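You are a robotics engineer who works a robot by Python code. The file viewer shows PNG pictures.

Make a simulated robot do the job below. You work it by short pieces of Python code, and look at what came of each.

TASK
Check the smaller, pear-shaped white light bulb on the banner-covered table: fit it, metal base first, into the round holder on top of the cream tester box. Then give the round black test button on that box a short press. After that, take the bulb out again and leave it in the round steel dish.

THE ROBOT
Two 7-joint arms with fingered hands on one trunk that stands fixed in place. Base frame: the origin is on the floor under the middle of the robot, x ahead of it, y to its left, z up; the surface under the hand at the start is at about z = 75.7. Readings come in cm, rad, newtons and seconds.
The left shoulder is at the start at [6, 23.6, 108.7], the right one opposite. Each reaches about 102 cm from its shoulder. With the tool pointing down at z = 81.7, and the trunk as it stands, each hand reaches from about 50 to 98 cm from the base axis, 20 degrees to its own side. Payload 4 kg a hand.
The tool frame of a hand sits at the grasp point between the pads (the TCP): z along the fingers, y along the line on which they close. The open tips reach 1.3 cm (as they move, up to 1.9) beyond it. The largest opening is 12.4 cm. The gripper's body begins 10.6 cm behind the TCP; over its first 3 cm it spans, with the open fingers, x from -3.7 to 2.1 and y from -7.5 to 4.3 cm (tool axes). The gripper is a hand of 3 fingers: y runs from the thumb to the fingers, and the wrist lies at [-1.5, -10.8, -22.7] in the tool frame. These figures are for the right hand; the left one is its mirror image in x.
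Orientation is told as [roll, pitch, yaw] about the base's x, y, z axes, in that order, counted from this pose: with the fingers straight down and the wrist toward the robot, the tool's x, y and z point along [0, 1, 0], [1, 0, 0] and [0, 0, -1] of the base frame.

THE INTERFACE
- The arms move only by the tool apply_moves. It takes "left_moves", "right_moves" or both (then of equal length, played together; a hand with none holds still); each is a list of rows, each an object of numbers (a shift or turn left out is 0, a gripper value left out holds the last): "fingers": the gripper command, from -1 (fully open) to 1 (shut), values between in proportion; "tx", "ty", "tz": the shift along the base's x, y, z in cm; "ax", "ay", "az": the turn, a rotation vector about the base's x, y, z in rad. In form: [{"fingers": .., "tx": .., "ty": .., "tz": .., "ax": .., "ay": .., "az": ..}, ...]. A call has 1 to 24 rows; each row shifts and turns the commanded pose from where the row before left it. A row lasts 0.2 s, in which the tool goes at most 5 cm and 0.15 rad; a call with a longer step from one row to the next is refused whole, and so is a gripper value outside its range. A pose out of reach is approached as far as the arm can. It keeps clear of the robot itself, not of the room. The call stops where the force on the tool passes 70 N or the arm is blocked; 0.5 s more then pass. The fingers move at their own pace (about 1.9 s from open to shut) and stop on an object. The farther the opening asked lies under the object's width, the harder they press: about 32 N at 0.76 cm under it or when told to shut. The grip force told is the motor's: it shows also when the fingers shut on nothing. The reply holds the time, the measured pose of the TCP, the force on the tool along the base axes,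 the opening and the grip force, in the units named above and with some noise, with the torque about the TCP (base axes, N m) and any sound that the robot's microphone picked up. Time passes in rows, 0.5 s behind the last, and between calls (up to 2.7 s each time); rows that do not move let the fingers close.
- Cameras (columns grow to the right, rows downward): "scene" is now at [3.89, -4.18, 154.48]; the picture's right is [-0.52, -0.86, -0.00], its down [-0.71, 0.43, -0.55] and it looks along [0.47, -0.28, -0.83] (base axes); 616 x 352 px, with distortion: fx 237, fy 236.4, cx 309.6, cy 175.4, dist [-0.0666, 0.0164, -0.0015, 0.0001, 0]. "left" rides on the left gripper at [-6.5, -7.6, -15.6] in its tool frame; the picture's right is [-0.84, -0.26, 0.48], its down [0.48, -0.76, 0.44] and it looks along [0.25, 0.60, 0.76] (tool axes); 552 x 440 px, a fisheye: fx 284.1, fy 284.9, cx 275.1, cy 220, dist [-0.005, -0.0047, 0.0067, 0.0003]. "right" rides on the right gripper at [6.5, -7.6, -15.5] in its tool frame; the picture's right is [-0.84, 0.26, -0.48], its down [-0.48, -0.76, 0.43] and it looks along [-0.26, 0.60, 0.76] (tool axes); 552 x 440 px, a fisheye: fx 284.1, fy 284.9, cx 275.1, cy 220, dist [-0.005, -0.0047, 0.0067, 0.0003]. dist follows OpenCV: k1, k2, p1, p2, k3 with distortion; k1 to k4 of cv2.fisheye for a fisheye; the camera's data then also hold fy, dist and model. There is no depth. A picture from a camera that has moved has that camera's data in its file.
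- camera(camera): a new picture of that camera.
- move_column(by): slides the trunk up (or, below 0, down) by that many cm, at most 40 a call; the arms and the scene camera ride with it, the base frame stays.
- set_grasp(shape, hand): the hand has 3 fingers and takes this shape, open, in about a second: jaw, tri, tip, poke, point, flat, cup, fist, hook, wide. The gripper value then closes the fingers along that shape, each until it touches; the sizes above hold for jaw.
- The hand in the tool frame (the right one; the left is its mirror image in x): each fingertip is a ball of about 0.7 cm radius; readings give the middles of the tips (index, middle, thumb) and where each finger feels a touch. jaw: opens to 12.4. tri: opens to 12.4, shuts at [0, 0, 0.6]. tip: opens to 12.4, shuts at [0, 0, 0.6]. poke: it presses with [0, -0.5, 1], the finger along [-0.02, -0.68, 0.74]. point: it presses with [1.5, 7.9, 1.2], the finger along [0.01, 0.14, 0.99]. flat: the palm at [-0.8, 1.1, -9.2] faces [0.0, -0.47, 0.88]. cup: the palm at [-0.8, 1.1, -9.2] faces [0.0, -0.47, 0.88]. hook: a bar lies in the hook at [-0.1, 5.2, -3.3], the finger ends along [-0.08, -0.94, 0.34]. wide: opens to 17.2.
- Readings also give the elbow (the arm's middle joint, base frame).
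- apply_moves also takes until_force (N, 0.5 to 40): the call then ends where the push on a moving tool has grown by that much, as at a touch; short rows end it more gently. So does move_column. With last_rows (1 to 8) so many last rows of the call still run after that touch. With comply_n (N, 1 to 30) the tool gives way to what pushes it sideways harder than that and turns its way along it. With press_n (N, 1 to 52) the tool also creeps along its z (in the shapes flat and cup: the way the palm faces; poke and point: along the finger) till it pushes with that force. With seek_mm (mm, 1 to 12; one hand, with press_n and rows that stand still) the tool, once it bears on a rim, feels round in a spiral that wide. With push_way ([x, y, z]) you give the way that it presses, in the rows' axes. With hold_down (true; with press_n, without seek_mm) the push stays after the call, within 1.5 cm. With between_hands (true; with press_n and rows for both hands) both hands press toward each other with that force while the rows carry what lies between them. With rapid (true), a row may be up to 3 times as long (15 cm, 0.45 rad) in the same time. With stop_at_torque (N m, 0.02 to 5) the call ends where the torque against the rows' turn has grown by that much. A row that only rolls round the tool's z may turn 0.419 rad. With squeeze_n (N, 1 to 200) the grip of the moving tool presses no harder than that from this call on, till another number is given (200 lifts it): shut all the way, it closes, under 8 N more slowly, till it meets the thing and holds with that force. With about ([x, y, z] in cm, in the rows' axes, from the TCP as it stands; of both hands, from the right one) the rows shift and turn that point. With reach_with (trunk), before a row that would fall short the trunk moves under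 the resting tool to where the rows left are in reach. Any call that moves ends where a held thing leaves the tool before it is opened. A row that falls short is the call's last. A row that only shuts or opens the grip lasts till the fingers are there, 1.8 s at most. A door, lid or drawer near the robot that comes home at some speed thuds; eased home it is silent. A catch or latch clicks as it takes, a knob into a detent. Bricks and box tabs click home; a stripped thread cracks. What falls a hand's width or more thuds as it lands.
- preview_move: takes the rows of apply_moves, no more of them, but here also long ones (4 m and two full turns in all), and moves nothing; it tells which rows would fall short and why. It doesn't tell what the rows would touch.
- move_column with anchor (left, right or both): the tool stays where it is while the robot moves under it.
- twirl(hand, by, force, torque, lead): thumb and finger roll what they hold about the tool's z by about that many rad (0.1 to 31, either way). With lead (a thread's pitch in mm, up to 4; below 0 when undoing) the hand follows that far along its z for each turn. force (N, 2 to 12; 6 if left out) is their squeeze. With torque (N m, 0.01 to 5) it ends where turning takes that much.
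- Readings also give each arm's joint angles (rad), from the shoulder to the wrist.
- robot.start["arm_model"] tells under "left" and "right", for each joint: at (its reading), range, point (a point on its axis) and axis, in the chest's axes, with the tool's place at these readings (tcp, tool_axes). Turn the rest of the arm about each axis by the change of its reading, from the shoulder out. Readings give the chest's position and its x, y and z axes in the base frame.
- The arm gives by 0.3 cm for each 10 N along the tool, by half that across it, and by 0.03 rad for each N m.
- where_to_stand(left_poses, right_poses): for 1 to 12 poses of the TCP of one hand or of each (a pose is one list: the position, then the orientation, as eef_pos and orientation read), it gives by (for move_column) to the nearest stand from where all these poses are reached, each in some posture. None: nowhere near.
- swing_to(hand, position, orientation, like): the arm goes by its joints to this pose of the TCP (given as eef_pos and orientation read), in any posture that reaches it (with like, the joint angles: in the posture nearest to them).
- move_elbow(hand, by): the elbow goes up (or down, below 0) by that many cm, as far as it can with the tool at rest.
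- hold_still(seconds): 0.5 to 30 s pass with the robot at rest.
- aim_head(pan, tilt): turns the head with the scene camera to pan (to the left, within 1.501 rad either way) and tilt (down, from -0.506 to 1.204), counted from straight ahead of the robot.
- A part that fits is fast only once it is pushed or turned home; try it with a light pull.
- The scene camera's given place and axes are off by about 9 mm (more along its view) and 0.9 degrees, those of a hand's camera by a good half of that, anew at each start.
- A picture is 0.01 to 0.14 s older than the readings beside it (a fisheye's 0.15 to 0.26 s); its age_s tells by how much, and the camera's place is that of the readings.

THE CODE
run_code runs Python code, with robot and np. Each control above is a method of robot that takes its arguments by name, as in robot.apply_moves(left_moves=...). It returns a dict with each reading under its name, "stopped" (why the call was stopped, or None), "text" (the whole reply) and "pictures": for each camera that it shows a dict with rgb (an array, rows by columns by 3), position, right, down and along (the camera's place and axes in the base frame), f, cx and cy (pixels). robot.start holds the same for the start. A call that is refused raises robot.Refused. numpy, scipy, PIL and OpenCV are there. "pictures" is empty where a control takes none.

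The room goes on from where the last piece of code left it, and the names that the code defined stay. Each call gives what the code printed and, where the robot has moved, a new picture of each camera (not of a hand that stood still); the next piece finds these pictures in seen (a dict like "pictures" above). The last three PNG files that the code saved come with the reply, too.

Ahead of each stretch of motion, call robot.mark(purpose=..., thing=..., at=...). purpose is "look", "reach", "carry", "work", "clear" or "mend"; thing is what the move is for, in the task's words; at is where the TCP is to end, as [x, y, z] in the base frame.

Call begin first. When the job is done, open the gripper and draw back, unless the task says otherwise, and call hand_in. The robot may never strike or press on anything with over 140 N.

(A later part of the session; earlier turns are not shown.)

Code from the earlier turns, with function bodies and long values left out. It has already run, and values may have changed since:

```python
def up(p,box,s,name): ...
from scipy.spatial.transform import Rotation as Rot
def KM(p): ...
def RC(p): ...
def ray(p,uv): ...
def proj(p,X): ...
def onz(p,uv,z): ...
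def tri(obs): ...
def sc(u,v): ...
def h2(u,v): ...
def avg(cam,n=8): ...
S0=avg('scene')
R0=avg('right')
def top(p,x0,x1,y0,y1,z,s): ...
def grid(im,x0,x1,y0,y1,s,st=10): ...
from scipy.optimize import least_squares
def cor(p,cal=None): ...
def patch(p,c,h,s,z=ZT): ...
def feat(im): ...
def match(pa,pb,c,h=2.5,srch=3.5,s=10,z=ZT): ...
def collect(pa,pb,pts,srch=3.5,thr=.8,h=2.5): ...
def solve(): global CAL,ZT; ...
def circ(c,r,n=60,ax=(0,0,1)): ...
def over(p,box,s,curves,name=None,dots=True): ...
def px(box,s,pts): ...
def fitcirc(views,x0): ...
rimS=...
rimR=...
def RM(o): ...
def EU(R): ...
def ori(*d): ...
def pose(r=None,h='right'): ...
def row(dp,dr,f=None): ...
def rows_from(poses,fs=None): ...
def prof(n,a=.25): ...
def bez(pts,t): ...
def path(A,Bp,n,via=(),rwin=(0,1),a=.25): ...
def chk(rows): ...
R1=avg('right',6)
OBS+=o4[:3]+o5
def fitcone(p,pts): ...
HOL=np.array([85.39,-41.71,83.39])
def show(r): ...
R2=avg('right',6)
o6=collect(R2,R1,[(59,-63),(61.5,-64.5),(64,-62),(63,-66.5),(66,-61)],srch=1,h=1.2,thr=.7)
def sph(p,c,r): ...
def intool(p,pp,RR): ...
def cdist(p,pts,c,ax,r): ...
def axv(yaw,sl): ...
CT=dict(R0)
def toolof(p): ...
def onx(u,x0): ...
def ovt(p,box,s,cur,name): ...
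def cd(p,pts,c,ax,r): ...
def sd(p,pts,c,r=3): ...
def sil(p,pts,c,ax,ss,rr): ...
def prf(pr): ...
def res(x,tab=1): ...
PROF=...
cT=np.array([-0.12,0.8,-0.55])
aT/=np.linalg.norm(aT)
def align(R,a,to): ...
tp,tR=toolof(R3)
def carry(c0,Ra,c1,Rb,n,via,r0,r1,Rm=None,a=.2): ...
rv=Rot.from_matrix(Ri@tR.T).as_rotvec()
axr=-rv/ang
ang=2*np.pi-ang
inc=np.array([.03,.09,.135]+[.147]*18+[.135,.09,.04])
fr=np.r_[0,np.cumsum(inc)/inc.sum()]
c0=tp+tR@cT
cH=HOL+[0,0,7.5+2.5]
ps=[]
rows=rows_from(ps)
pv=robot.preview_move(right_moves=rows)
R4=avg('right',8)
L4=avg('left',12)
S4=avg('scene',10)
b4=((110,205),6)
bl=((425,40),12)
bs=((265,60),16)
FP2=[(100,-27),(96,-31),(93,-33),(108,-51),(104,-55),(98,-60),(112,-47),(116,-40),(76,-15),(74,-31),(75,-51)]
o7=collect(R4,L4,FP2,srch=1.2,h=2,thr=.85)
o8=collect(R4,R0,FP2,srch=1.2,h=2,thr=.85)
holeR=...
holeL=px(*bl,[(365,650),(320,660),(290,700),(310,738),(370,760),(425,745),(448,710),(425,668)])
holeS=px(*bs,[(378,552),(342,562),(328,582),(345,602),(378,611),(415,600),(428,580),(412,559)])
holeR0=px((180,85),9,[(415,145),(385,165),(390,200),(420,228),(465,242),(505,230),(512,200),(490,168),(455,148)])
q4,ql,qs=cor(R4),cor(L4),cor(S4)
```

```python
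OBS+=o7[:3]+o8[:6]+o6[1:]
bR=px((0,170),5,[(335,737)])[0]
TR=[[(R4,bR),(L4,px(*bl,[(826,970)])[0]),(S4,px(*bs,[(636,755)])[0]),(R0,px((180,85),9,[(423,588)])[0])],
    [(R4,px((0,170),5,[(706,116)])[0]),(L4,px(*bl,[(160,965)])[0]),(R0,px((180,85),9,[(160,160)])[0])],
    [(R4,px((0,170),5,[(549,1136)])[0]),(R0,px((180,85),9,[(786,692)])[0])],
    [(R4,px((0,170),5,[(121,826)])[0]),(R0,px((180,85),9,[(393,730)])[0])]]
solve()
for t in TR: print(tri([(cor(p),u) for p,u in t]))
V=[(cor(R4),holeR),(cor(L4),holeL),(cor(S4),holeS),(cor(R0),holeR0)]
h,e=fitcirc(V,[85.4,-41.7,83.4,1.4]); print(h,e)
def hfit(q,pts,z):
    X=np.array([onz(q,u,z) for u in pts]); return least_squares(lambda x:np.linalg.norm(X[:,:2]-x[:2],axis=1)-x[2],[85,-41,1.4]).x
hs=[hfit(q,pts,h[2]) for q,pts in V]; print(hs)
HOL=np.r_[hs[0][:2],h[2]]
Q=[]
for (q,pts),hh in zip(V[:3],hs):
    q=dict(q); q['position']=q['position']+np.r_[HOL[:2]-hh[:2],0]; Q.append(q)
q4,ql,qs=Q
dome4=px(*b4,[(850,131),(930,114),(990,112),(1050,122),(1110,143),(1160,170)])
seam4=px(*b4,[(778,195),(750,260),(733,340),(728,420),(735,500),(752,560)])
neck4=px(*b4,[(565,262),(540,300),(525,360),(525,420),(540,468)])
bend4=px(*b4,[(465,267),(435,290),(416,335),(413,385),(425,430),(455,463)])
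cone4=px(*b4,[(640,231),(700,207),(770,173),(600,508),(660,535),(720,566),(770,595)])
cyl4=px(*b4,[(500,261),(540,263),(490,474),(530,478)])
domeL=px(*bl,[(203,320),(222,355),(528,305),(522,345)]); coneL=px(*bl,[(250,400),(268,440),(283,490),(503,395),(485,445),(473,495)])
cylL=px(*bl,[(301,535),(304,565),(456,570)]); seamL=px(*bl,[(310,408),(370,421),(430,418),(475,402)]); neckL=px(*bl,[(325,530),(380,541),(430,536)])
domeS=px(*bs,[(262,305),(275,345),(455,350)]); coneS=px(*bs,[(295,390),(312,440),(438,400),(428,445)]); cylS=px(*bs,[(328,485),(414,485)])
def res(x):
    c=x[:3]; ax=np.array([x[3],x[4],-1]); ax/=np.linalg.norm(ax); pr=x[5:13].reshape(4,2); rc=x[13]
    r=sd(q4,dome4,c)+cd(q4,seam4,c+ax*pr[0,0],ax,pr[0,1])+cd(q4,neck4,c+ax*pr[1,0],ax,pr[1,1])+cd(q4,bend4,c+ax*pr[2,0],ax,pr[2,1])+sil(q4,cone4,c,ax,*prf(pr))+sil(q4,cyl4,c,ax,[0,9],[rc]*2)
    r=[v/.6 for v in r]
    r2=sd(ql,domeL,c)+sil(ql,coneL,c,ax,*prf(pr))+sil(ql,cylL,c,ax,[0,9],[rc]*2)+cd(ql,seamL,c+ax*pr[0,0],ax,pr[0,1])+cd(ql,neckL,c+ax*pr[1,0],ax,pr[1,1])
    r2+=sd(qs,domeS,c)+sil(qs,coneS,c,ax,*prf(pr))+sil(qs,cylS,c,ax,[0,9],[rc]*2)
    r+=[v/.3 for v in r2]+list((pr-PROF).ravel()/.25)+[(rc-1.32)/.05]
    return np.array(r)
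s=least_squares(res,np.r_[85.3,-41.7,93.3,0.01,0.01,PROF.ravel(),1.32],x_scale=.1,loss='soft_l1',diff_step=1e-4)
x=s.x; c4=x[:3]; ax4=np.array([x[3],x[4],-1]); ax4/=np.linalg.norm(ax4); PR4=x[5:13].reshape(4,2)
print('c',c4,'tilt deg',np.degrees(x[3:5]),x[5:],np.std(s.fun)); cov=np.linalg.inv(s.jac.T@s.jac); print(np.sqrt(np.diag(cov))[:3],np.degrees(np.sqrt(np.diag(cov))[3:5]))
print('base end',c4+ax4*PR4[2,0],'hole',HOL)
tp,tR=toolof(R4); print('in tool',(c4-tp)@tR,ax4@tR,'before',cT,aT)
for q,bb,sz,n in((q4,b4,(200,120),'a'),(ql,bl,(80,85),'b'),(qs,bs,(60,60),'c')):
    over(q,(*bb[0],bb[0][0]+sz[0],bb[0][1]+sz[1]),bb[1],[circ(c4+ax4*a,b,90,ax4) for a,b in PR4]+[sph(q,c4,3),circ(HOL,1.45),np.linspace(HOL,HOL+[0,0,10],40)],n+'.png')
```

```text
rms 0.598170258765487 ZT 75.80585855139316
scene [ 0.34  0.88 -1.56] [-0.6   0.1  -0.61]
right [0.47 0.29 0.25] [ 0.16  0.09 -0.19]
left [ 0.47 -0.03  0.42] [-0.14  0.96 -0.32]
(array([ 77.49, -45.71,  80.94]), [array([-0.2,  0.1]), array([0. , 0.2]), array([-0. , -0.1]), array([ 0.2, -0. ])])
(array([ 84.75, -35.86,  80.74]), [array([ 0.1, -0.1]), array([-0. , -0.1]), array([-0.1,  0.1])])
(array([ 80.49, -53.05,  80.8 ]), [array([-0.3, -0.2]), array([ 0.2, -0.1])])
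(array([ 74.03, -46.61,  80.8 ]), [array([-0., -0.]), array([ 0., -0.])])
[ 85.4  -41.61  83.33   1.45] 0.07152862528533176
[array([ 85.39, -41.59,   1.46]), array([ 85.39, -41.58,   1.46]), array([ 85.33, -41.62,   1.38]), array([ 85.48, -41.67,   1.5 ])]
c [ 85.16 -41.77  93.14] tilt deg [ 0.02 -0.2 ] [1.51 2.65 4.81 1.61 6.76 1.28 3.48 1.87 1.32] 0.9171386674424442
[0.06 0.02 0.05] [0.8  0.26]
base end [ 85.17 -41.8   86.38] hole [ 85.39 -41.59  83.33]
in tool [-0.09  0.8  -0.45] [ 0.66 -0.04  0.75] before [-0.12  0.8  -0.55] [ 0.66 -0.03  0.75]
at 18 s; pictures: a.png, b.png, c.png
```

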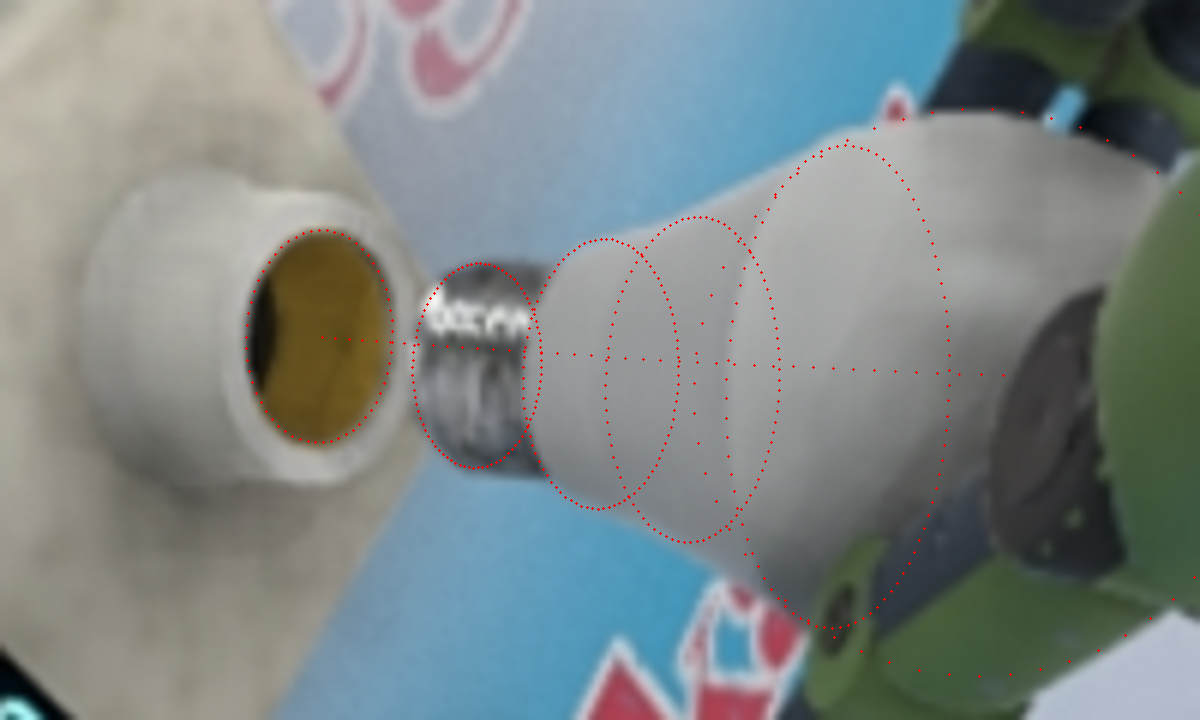

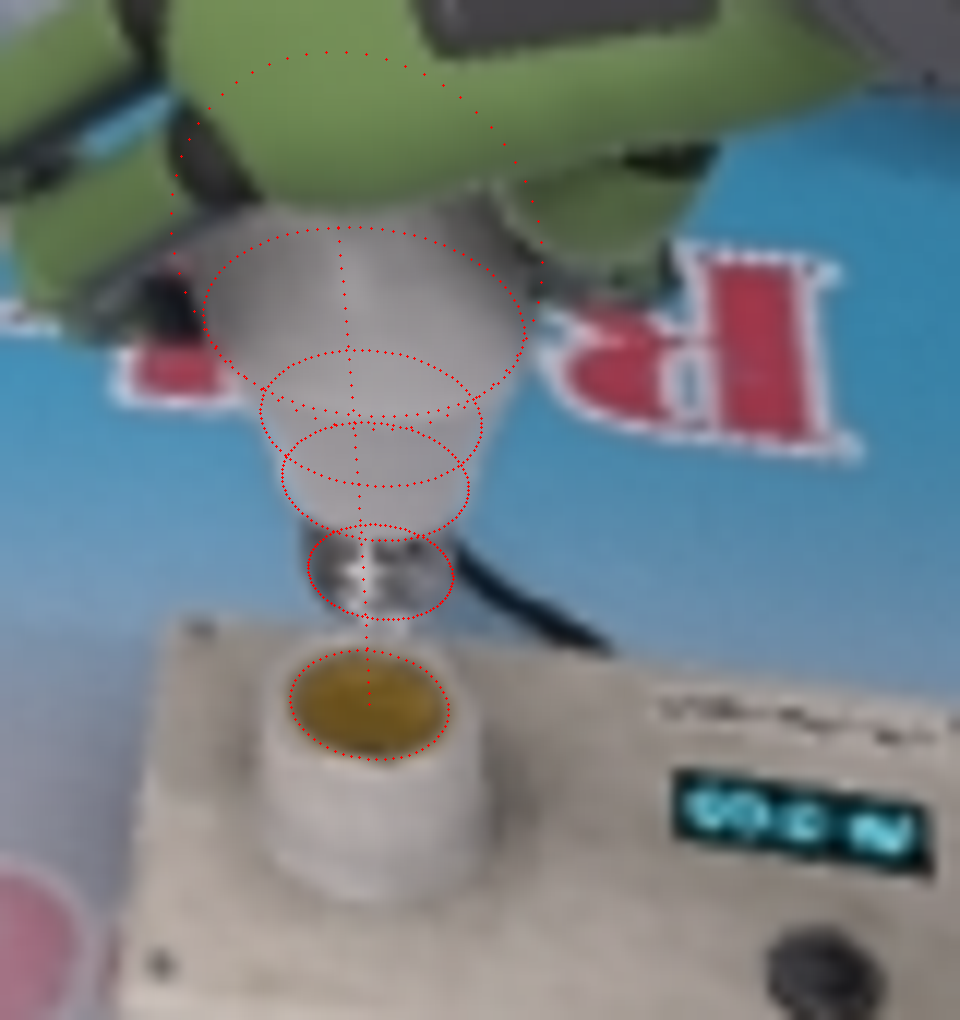

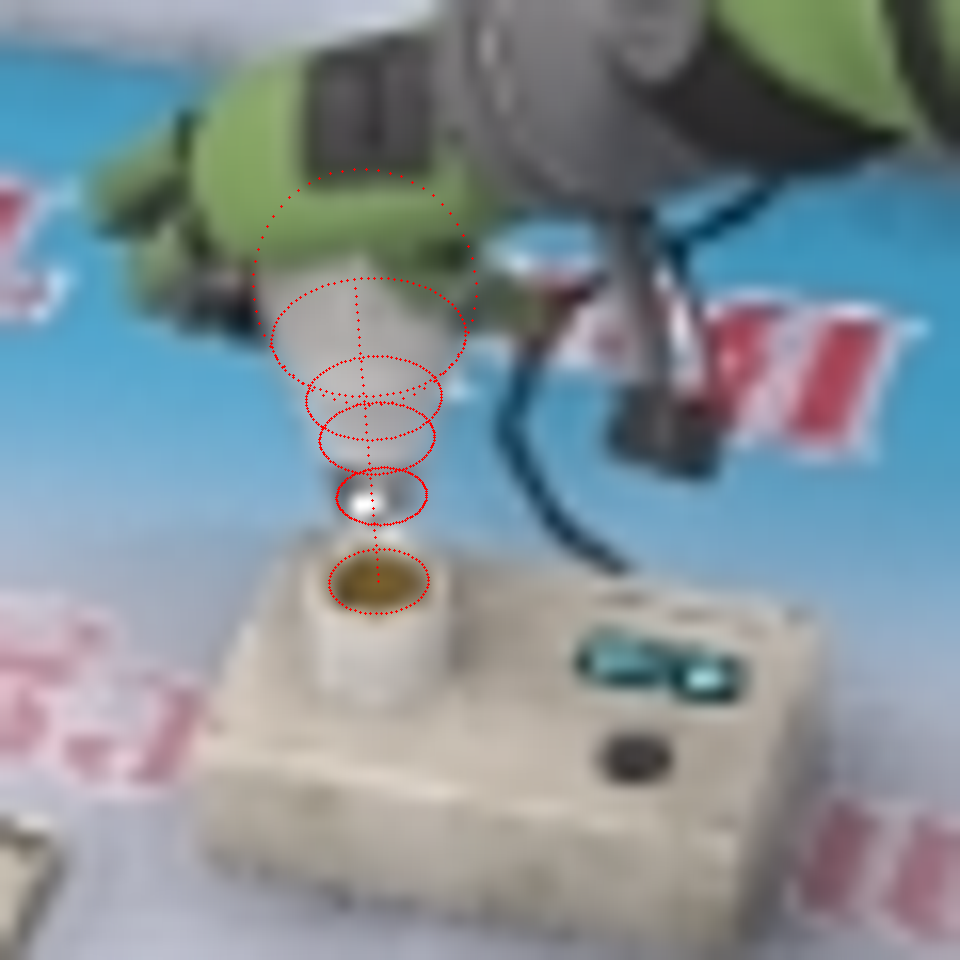

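```python
BUT=np.array([77.49,-45.71,80.94])
d=np.array([.21,.22,-2.3])
pz=np.diff(prof(6,.4)); pxy=np.array([.25,.4,.25,.1,0,0])
rows=[row([d[0]*a,d[1]*a,d[2]*b],[0,0,0]) for a,b in zip(pxy,pz)]
robot.mark(purpose='carry',thing='pear-shaped white light bulb',at=[float(v) for v in pose()[0]+[.21,.22,-4.8]])
last=robot.apply_moves(right_moves=rows,until_force=5); show(last)
R5=avg('right',8); R5['cam']='right'; L5=avg('left',12); L5['cam']='left'
print(toolof(R5)[0],EU(toolof(R5)[1]),L5['position'])
up(R5,(110,205,310,325),6,'a.png')
up(L5,(425,40,505,125),12,'b.png')
```

```text
t: 19.1
right_eef_pos: [85.26, -42.49, 90.52]
right_orientation: [-0.723, -0.035, 0.96]
right_contact_force: [-0.2, 0.0, -1.2]
right_wrist_torque: [-0.01, 0.02, 0.02]
right_grip_width: 6.33
right_grip_force: 14.9
right_shape: jaw
right_fingertips: [[0.79, 3.96, 0.46], [-0.92, 3.72, 0.5], [0.0, -3.8, 0.71]]
right_touch: [[0.9, 3.49, 0.43], [-0.76, 3.33, 0.39], [0.29, -1.86, -1.43]]
right_joint angles: [0.623, 0.871, 0.536, 1.379, -0.55, 0.108, -1.299]
right_elbow: [33.57, -47.66, 124.17]
right joints allow a turn about the tool's z of: [6.283, -2.443]
chest position: [0.3, -0.18, 108.61]
[ 85.23 -42.37  90.38] [-0.72 -0.03  0.96] [ 48.71  -9.55 125.96]
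at 19 s; pictures: scene, right, a.png, b.png
```

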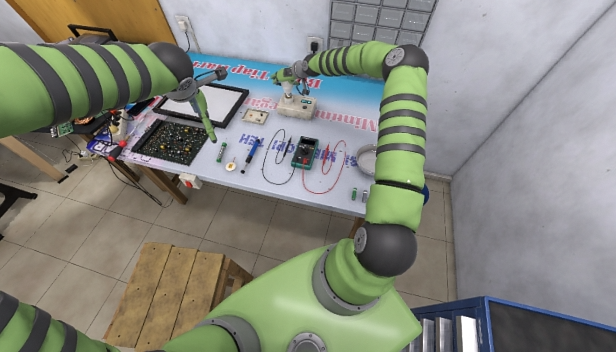

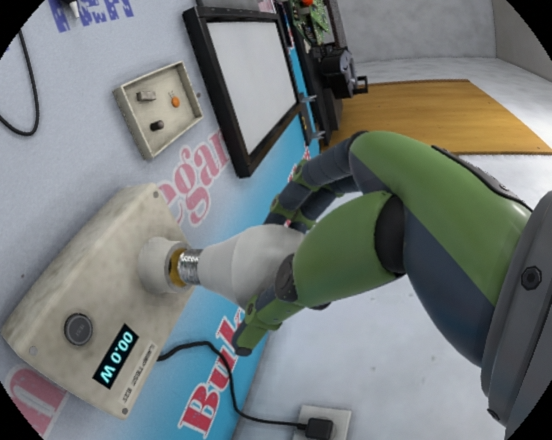

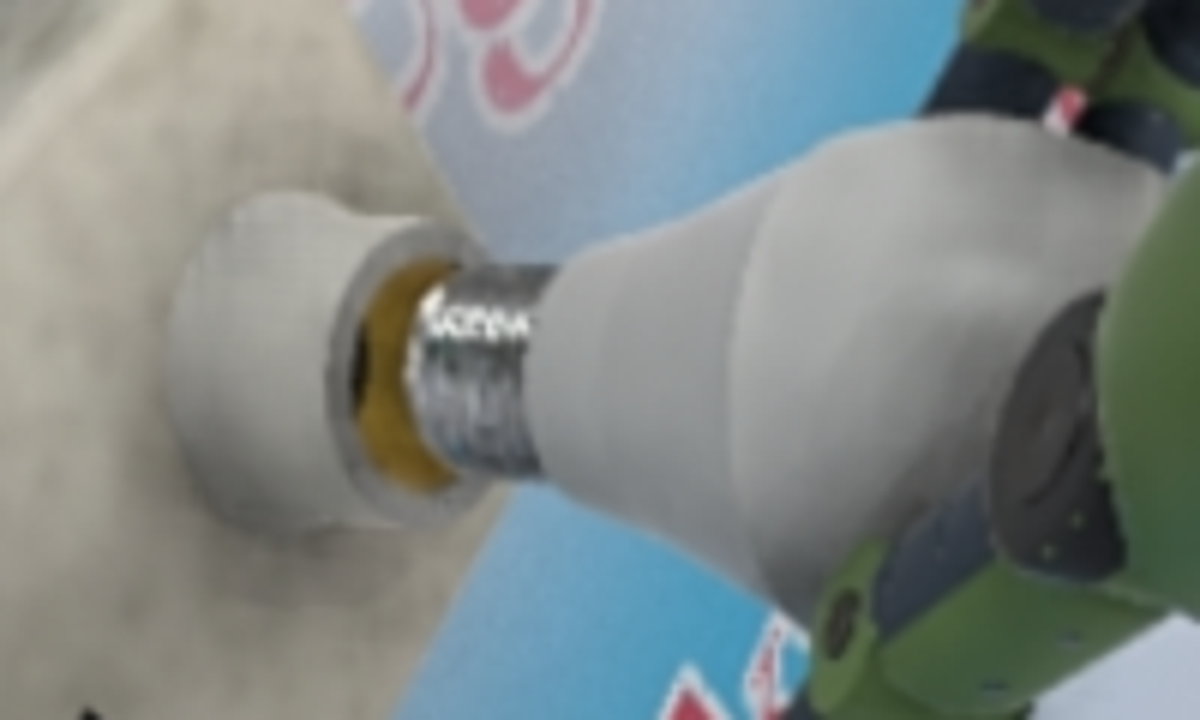

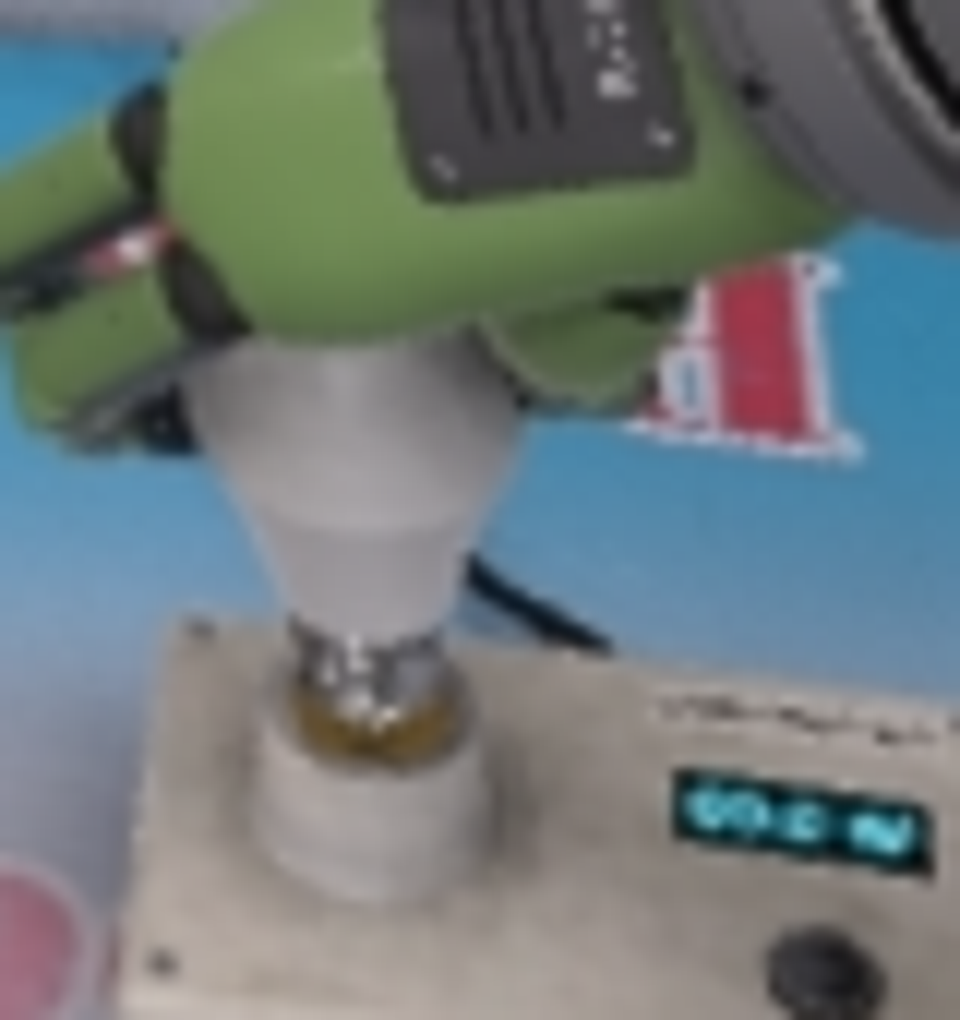

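```python
tp,tR=toolof(R4); cT=(c4-tp)@tR; aT=ax4@tR
tp,tR=toolof(R5); q5=cor(R5)
hole5=px(*b4,[(440,259),(400,270),(368,310),(352,370),(358,430),(385,476),(420,491),(450,484)])
print('hole',hfit(q5,hole5,HOL[2]),'base end',tp+tR@(cT+aT*6.76))
b5=tri([(q5,px((0,0),1,[(78.5,329.5)])[0]),(q4,bR),(cor(R0),TR[0][3][1])]); print(b5)
```

```text
hole [ 85.37 -41.78   1.48] base end [ 85.51 -41.61  84.04]
(array([ 77.51, -45.72,  80.94]), [array([-0.6, -0.8]), array([0.1, 0.2]), array([ 0.3, -0.1])])
at 19 s; pictures: none, as the robot has not moved
```

```python
rows=[row([-.02,-.035,-.2],[0,0,0])]*2+[row([0,0,-.18],[0,0,0])]*8+[row([0,0,-.1],[0,0,0])]*13
last=robot.apply_moves(right_moves=rows,until_force=4); show(last)
R6=avg('right',6); R6['cam']='right'; L6=avg('left',8); L6['cam']='left'
print(toolof(R6)[0],EU(toolof(R6)[1]))
up(R6,(110,205,310,325),6,'a.png')
up(L6,(425,40,505,125),12,'b.png')
```

```text
t: 23.8
right_eef_pos: [85.24, -42.48, 88.03]
right_orientation: [-0.72, -0.035, 0.961]
right_contact_force: [-0.6, -0.2, 2.1]
right_wrist_torque: [-0.03, 0.03, 0.05]
right_grip_width: 6.19
right_grip_force: 14.9
right_shape: jaw
right_fingertips: [[0.69, 3.95, 0.5], [-1.0, 3.87, 0.56], [-0.05, -3.88, 0.7]]
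right_touch: [[0.72, 3.36, 0.53], [-0.96, 3.37, 0.41], [0.29, -1.91, -1.37]]
right_joint angles: [0.632, 0.909, 0.531, 1.374, -0.562, 0.08, -1.307]
right_elbow: [34.03, -48.19, 122.59]
right joints allow a turn about the tool's z of: [6.283, -2.443]
chest position: [0.28, -0.17, 108.61]
heard: click
stopped in row 21 (right hand): the force on the tool changed by as much as was asked; the commanded pose now lies on the row's line, as far along as the tool got
[ 85.07 -42.58  87.99] [-0.72 -0.03  0.96]
at 24 s; pictures: scene, right, a.png, b.png
```

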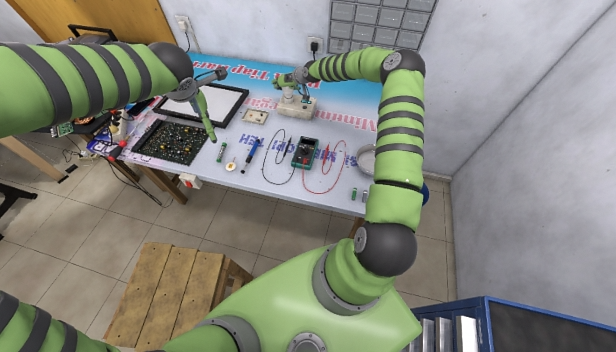

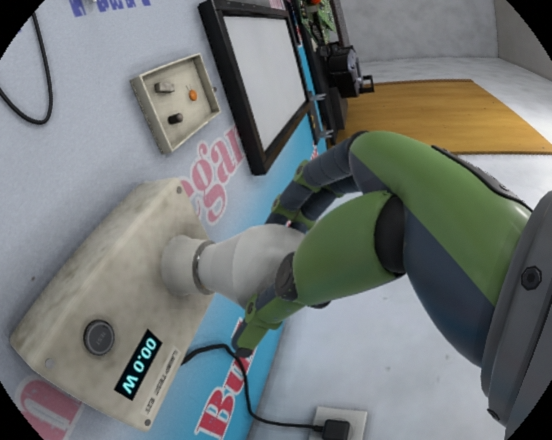

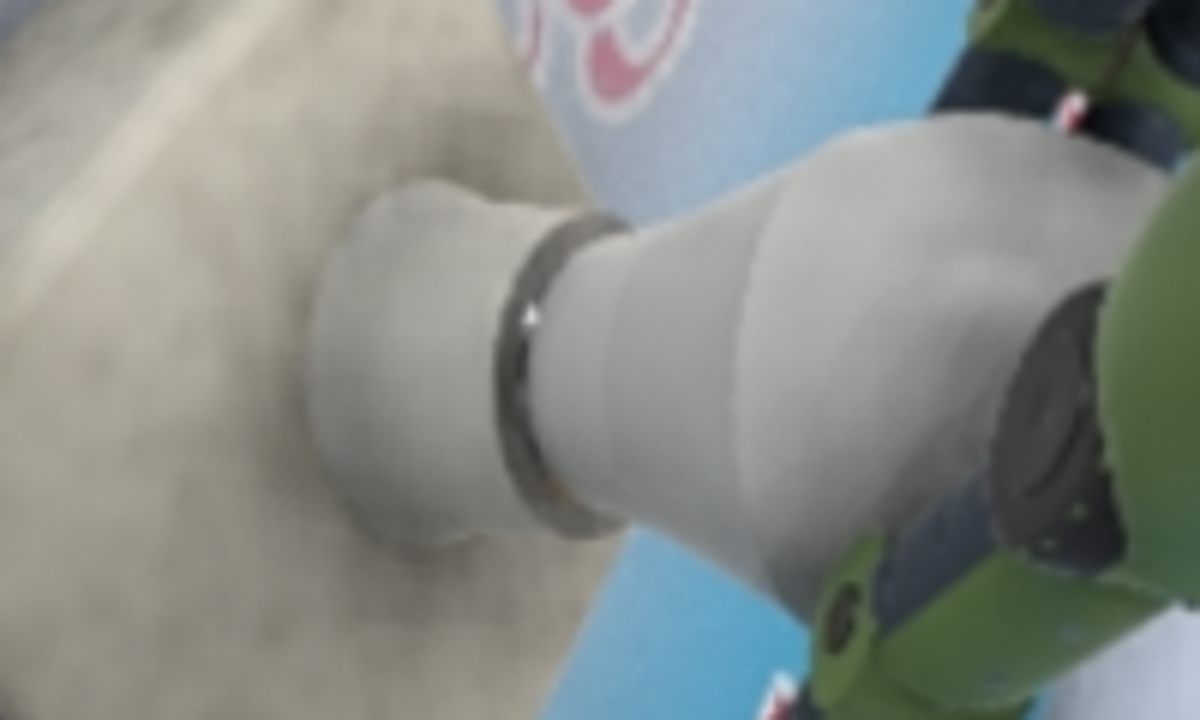

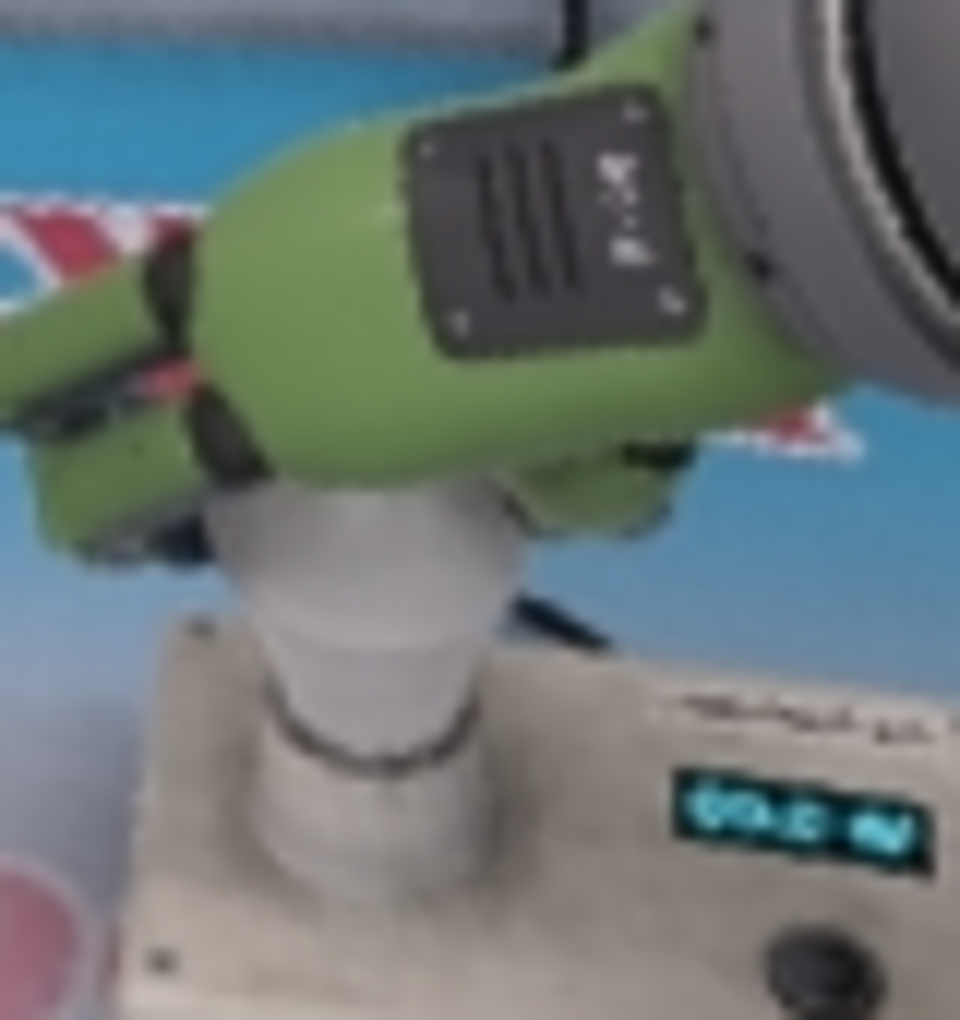

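```python
pS,RS=pose(); pS=np.array([85.22,-42.48,88.02]); cS=np.array([85.39,-41.62,88.45])
Rp=ori(-15,0,45); TIP=np.array([1.5,7.9,1.2])
pAbove=BUT+[0,0,5]-Rp@TIP
def handpts(w):
    yf=w/2+.7; yt=-w/2-.7
    P_=[]
    for x in(.8,-.9):
        for a,b in(((yf,.5),(yf+1.6,-1.3)),((yf+1.6,-1.3),(yf+2,-4.5))):
            P_+=[[x,a[0]+(b[0]-a[0])*t,a[1]+(b[1]-a[1])*t] for t in np.linspace(0,1,4)]
    for a,b in(((yt,.55),(yt+1.6,-1.5)),((yt+1.6,-1.5),(yt+2.7,-5))):
        P_+=[[0,a[0]+(b[0]-a[0])*t,a[1]+(b[1]-a[1])*t] for t in np.linspace(0,1,4)]
    return np.array(P_)
def clear(ps,w,c=None):
    c=cS if c is None else c
    return np.array([np.min(np.linalg.norm(p+handpts(w)@R.T-c,axis=1))-3.7 for p,R in ps])
ps=path((pS,RS),(pAbove,Rp),15,via=[pS-12*RS[:,2],pAbove+[1,3,8]],rwin=(.2,1),a=.25)
print(clear(ps,9.6)); print(pAbove)
rows=[row([0,0,0],[0,0,0],-.55)]+rows_from(ps); chk(rows)
pv=robot.preview_move(right_moves=rows); print(pv['text'])
if 'every row is in reach' in pv['text'] and clear(ps,9.6).min()>.6:
    robot.mark(purpose='clear',thing='pear-shaped white light bulb',at=[float(v) for v in pAbove])
    last=robot.apply_moves(right_moves=rows); show(last)
    robot.mark(purpose='reach',thing='round black test button',at=[float(v) for v in BUT-Rp@TIP])
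    last=robot.set_grasp(shape='point',hand='right'); show(last)
```

```text
[1.11 1.06 1.04 1.47 2.16 2.73 3.16 3.48 3.79 4.14 4.59 4.89 5.04 5.3
 5.55 5.65]
[ 72.71 -52.1   87.49]
16 rows, max step 2.0015911217853595 0.04959336821932586
every row is in reach
right fingertips at the last pose, as now bent (base frame): [[75.1, -48.9, 86.7], [76.2, -50.2, 87.1], [70.1, -55.0, 86.7]]
t: 28.4
right_eef_pos: [72.62, -52.09, 87.55]
right_orientation: [-0.269, 0.004, 0.791]
right_contact_force: [0.6, -0.3, -1.3]
right_wrist_torque: [-0.01, 0.01, 0.02]
right_grip_width: 9.6
right_grip_force: 0.0
right_shape: jaw
right_fingertips: [[0.77, 5.47, 0.53], [-0.95, 5.43, 0.43], [0.0, -5.64, 0.37]]
right_joint angles: [0.895, 0.819, 0.672, 1.365, -0.358, 0.538, -1.269]
right_elbow: [27.59, -53.31, 124.31]
right joints allow a turn about the tool's z of: [1.571, -1.571]
chest position: [0.27, -0.21, 108.61]
t: 30.0
right_eef_pos: [72.6, -52.14, 87.55]
right_orientation: [-0.269, 0.006, 0.791]
right_contact_force: [0.1, 0.4, -0.4]
right_wrist_torque: [0.04, 0.01, 0.02]
right_grip_width: 0.0
right_grip_force: 0.0
right_shape: point
right_fingertips: [[1.49, 8.2, 0.32], [-1.04, -1.19, -6.85], [2.04, 5.07, -2.99]]
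right_joint angles: [0.895, 0.819, 0.672, 1.365, -0.358, 0.538, -1.271]
right_elbow: [27.59, -53.31, 124.31]
chest position: [0.27, -0.21, 108.61]
at 30 s; pictures: scene, right
```

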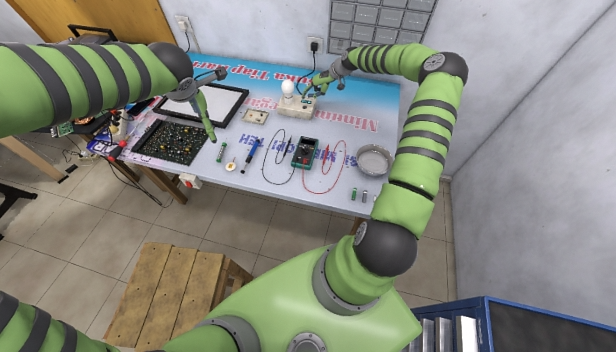

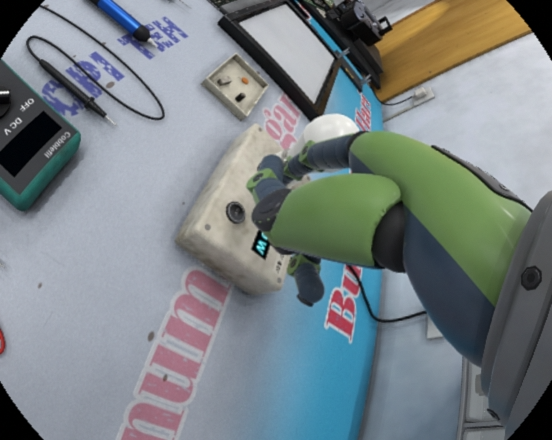

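```python
R7=avg('right',6); R7['cam']='right'; L7=avg('left',8); L7['cam']='left'; S7=avg('scene',8); S7['cam']='scene'
pp,RR=pose(); tp,tR=toolof(R7); tipc=np.array(last['right_fingertips'][0])
X=(pp+RR@tipc+tp+tR@tipc)/2; print(pp+RR@tipc,tp+tR@tipc,BUT)
cur=lambda q:[sph(q,X,.7),circ(BUT,1.0),np.linspace(BUT,BUT+[0,0,6],13),sph(q,cS,3)]
over(cor(R7),(170,100,370,300),5,cur(cor(R7)),'a.png'); over(cor(L7),(425,40,545,150),9,cur(cor(L7)),'b.png'); over(cor(S7),(270,65,340,125),14,cur(cor(S7)),'c.png');
```

```text
[ 77.4  -45.36  86.8 ] [ 77.41 -45.27  86.63] [ 77.49 -45.71  80.94]
at 30 s; pictures: a.png, b.png, c.png
```

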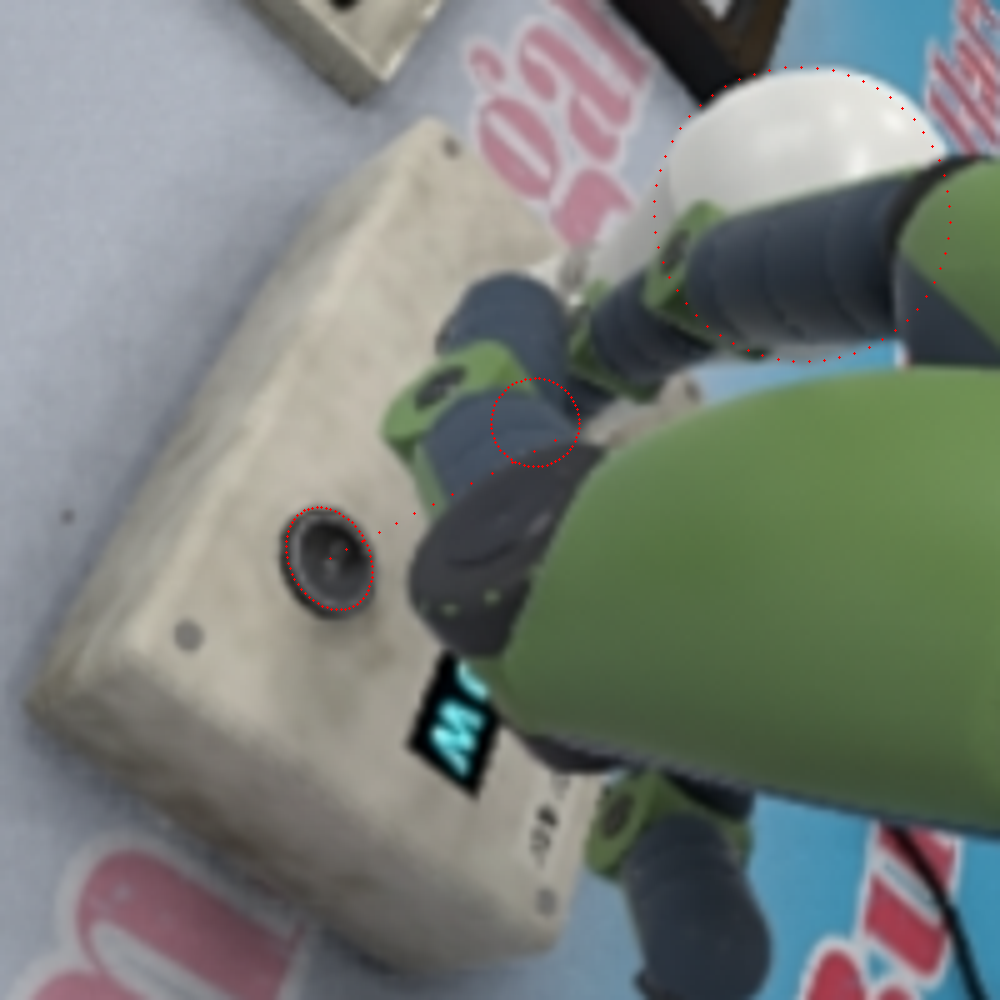

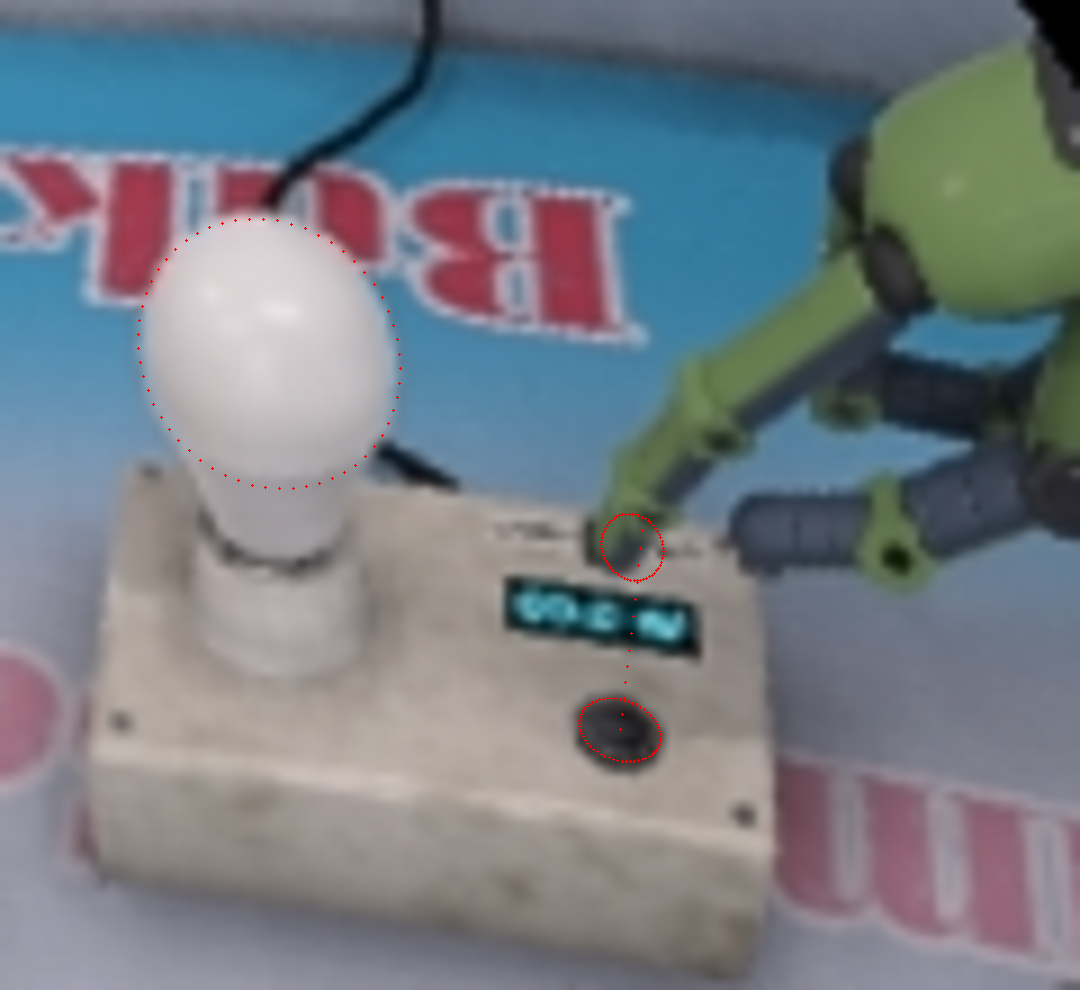

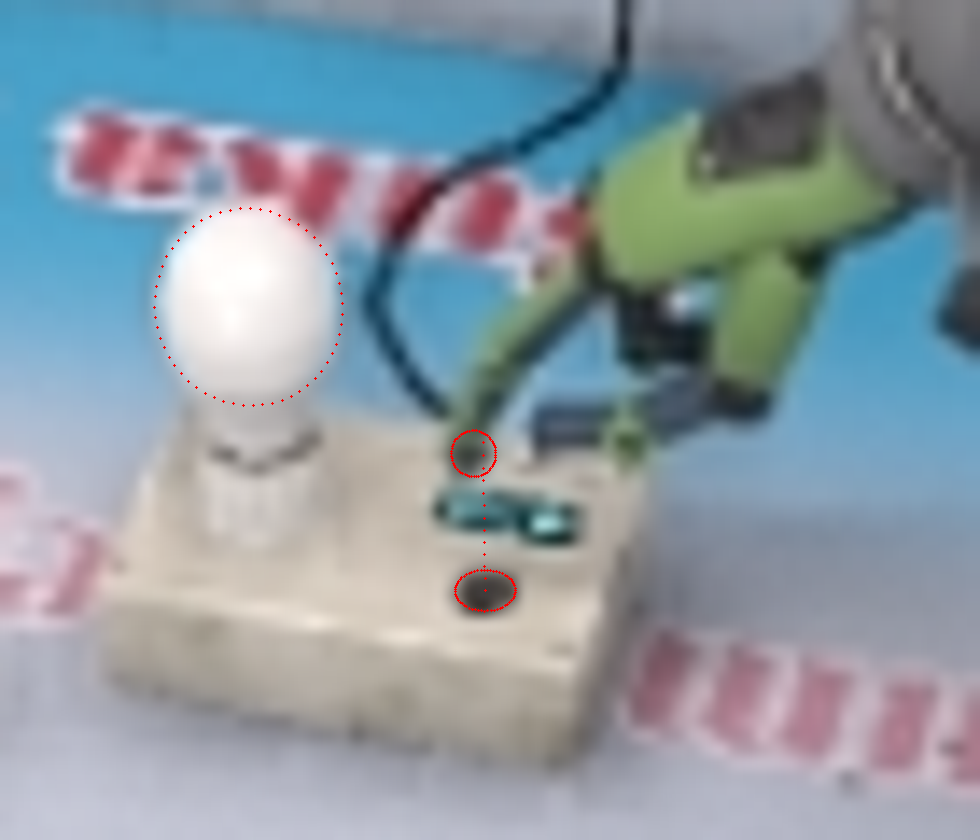

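```python
Z=[0,0,0]
rows=[row([-.01,-.18,-.8],Z),row([-.01,-.2,-1.5],Z),row([0,-.1,-1.4],Z),row([0,0,-.7],Z)]+[row([0,0,-.14],Z)]*13
back=[row(Z,Z),row([0,0,.8],Z),row([0,0,1.6],Z),row([0,0,1.7],Z),row([0,0,.9],Z)]
robot.mark(purpose='work',thing='round black test button',at=[float(v) for v in pp+[0,-.48,-5.3]])
last=robot.apply_moves(right_moves=rows+back,until_force=8,last_rows=len(back)); show(last)
print(last['pictures'].keys())
Lq=robot.camera(camera='left')['pictures']['left']
up(Lq,(425,40,545,150),9,'b.png')
Rq=robot.camera(camera='right')['pictures']['right']
up(Rq,(170,100,370,300),5,'a.png')
```

```text
t: 36.0
right_eef_pos: [72.64, -52.69, 87.15]
right_orientation: [-0.268, 0.004, 0.791]
right_contact_force: [-0.1, -0.8, 0.1]
right_wrist_torque: [0.01, 0.0, -0.01]
right_grip_width: 0.0
right_grip_force: 0.0
right_shape: point
right_fingertips: [[1.5, 7.75, 0.5], [-1.02, -1.12, -7.14], [2.02, 4.91, -3.12]]
right_joint angles: [0.902, 0.827, 0.674, 1.353, -0.351, 0.546, -1.285]
right_elbow: [27.63, -53.67, 124.11]
right joints allow a turn about the tool's z of: [1.571, -1.571]
a touch in row 15; it went on from row 18
chest position: [0.27, -0.21, 108.61]
heard: click
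dict_keys([])
at 36 s; pictures: scene, right, b.png, a.png
```

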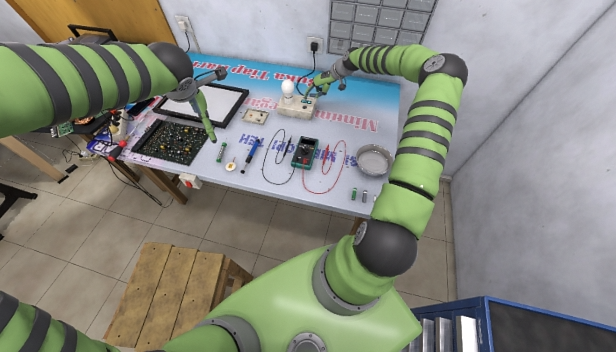

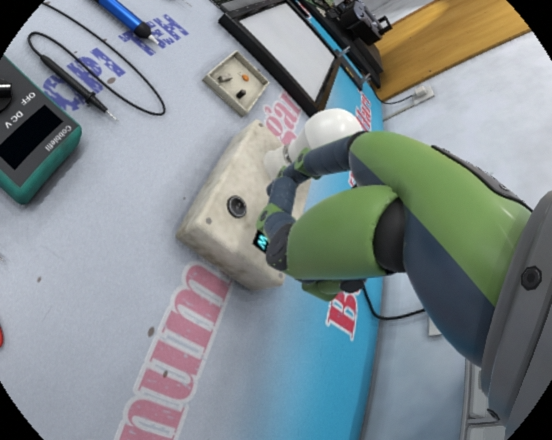

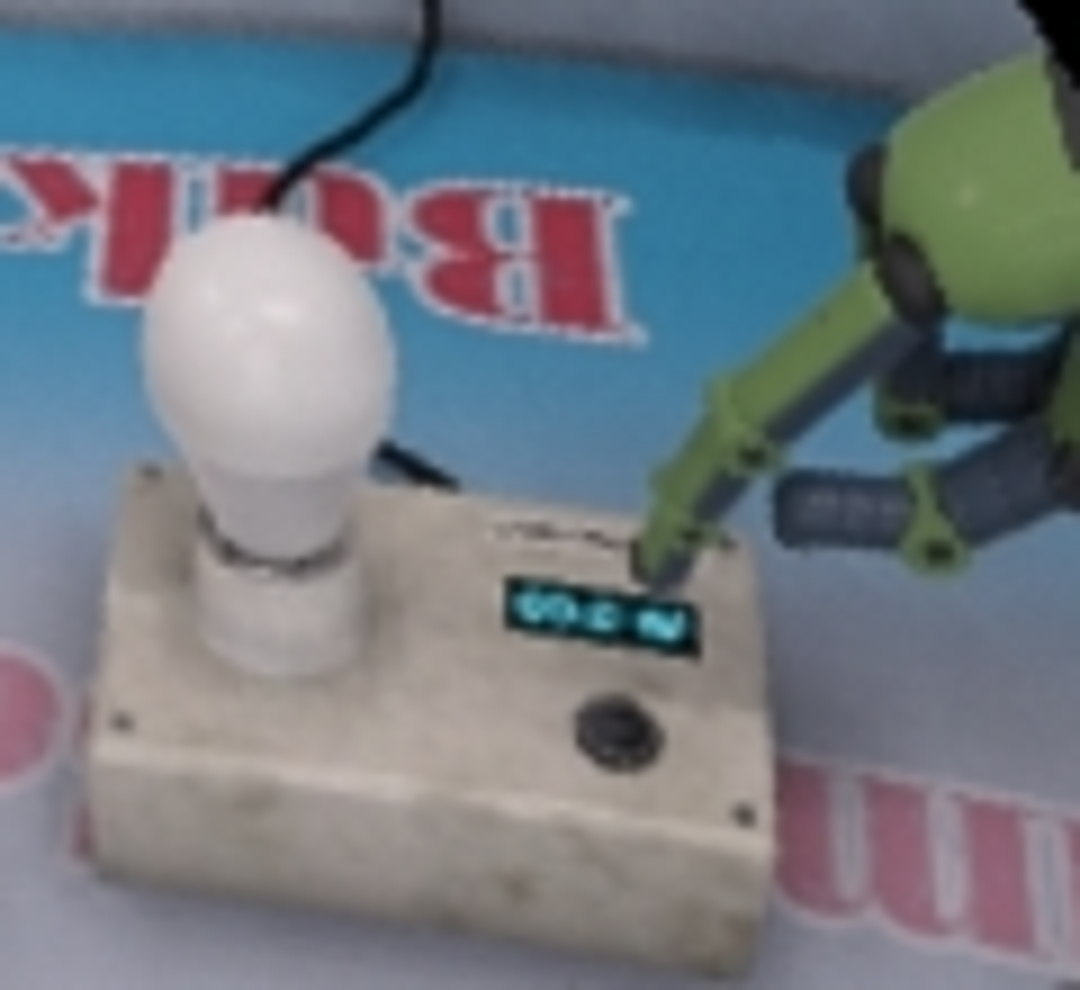

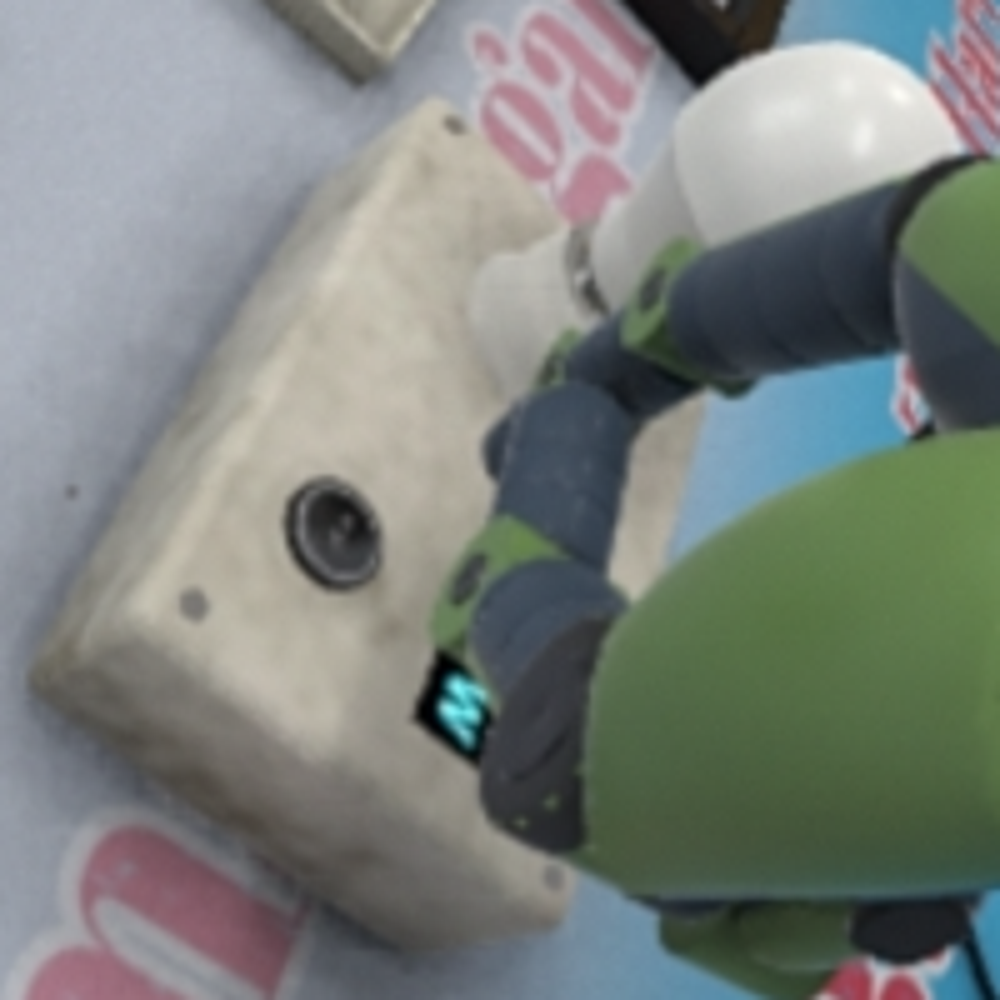

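```python
qt=cor(CT)
def onx(u,x0):
    d=ray(qt,u); return qt['position']+d*(x0-qt['position'][0])/d[0]
up(R6,(250,120,400,250),7,'a.png'); up(R2,(250,120,400,250),7,'b.png')
Sc,Rc,q1=cor(S0),cor(R0),cor(R1)
up(R1,(335,285,495,435),6,'c.png')
print('rim',fitcirc([(Sc,rimS),(Rc,rimR)],[38,-55,79,7]))
```

```text
rim (array([ 38.28, -55.53,  79.8 ,   7.49]), np.float64(0.06811237171399945))
at 36 s; pictures: a.png, b.png, c.png
```

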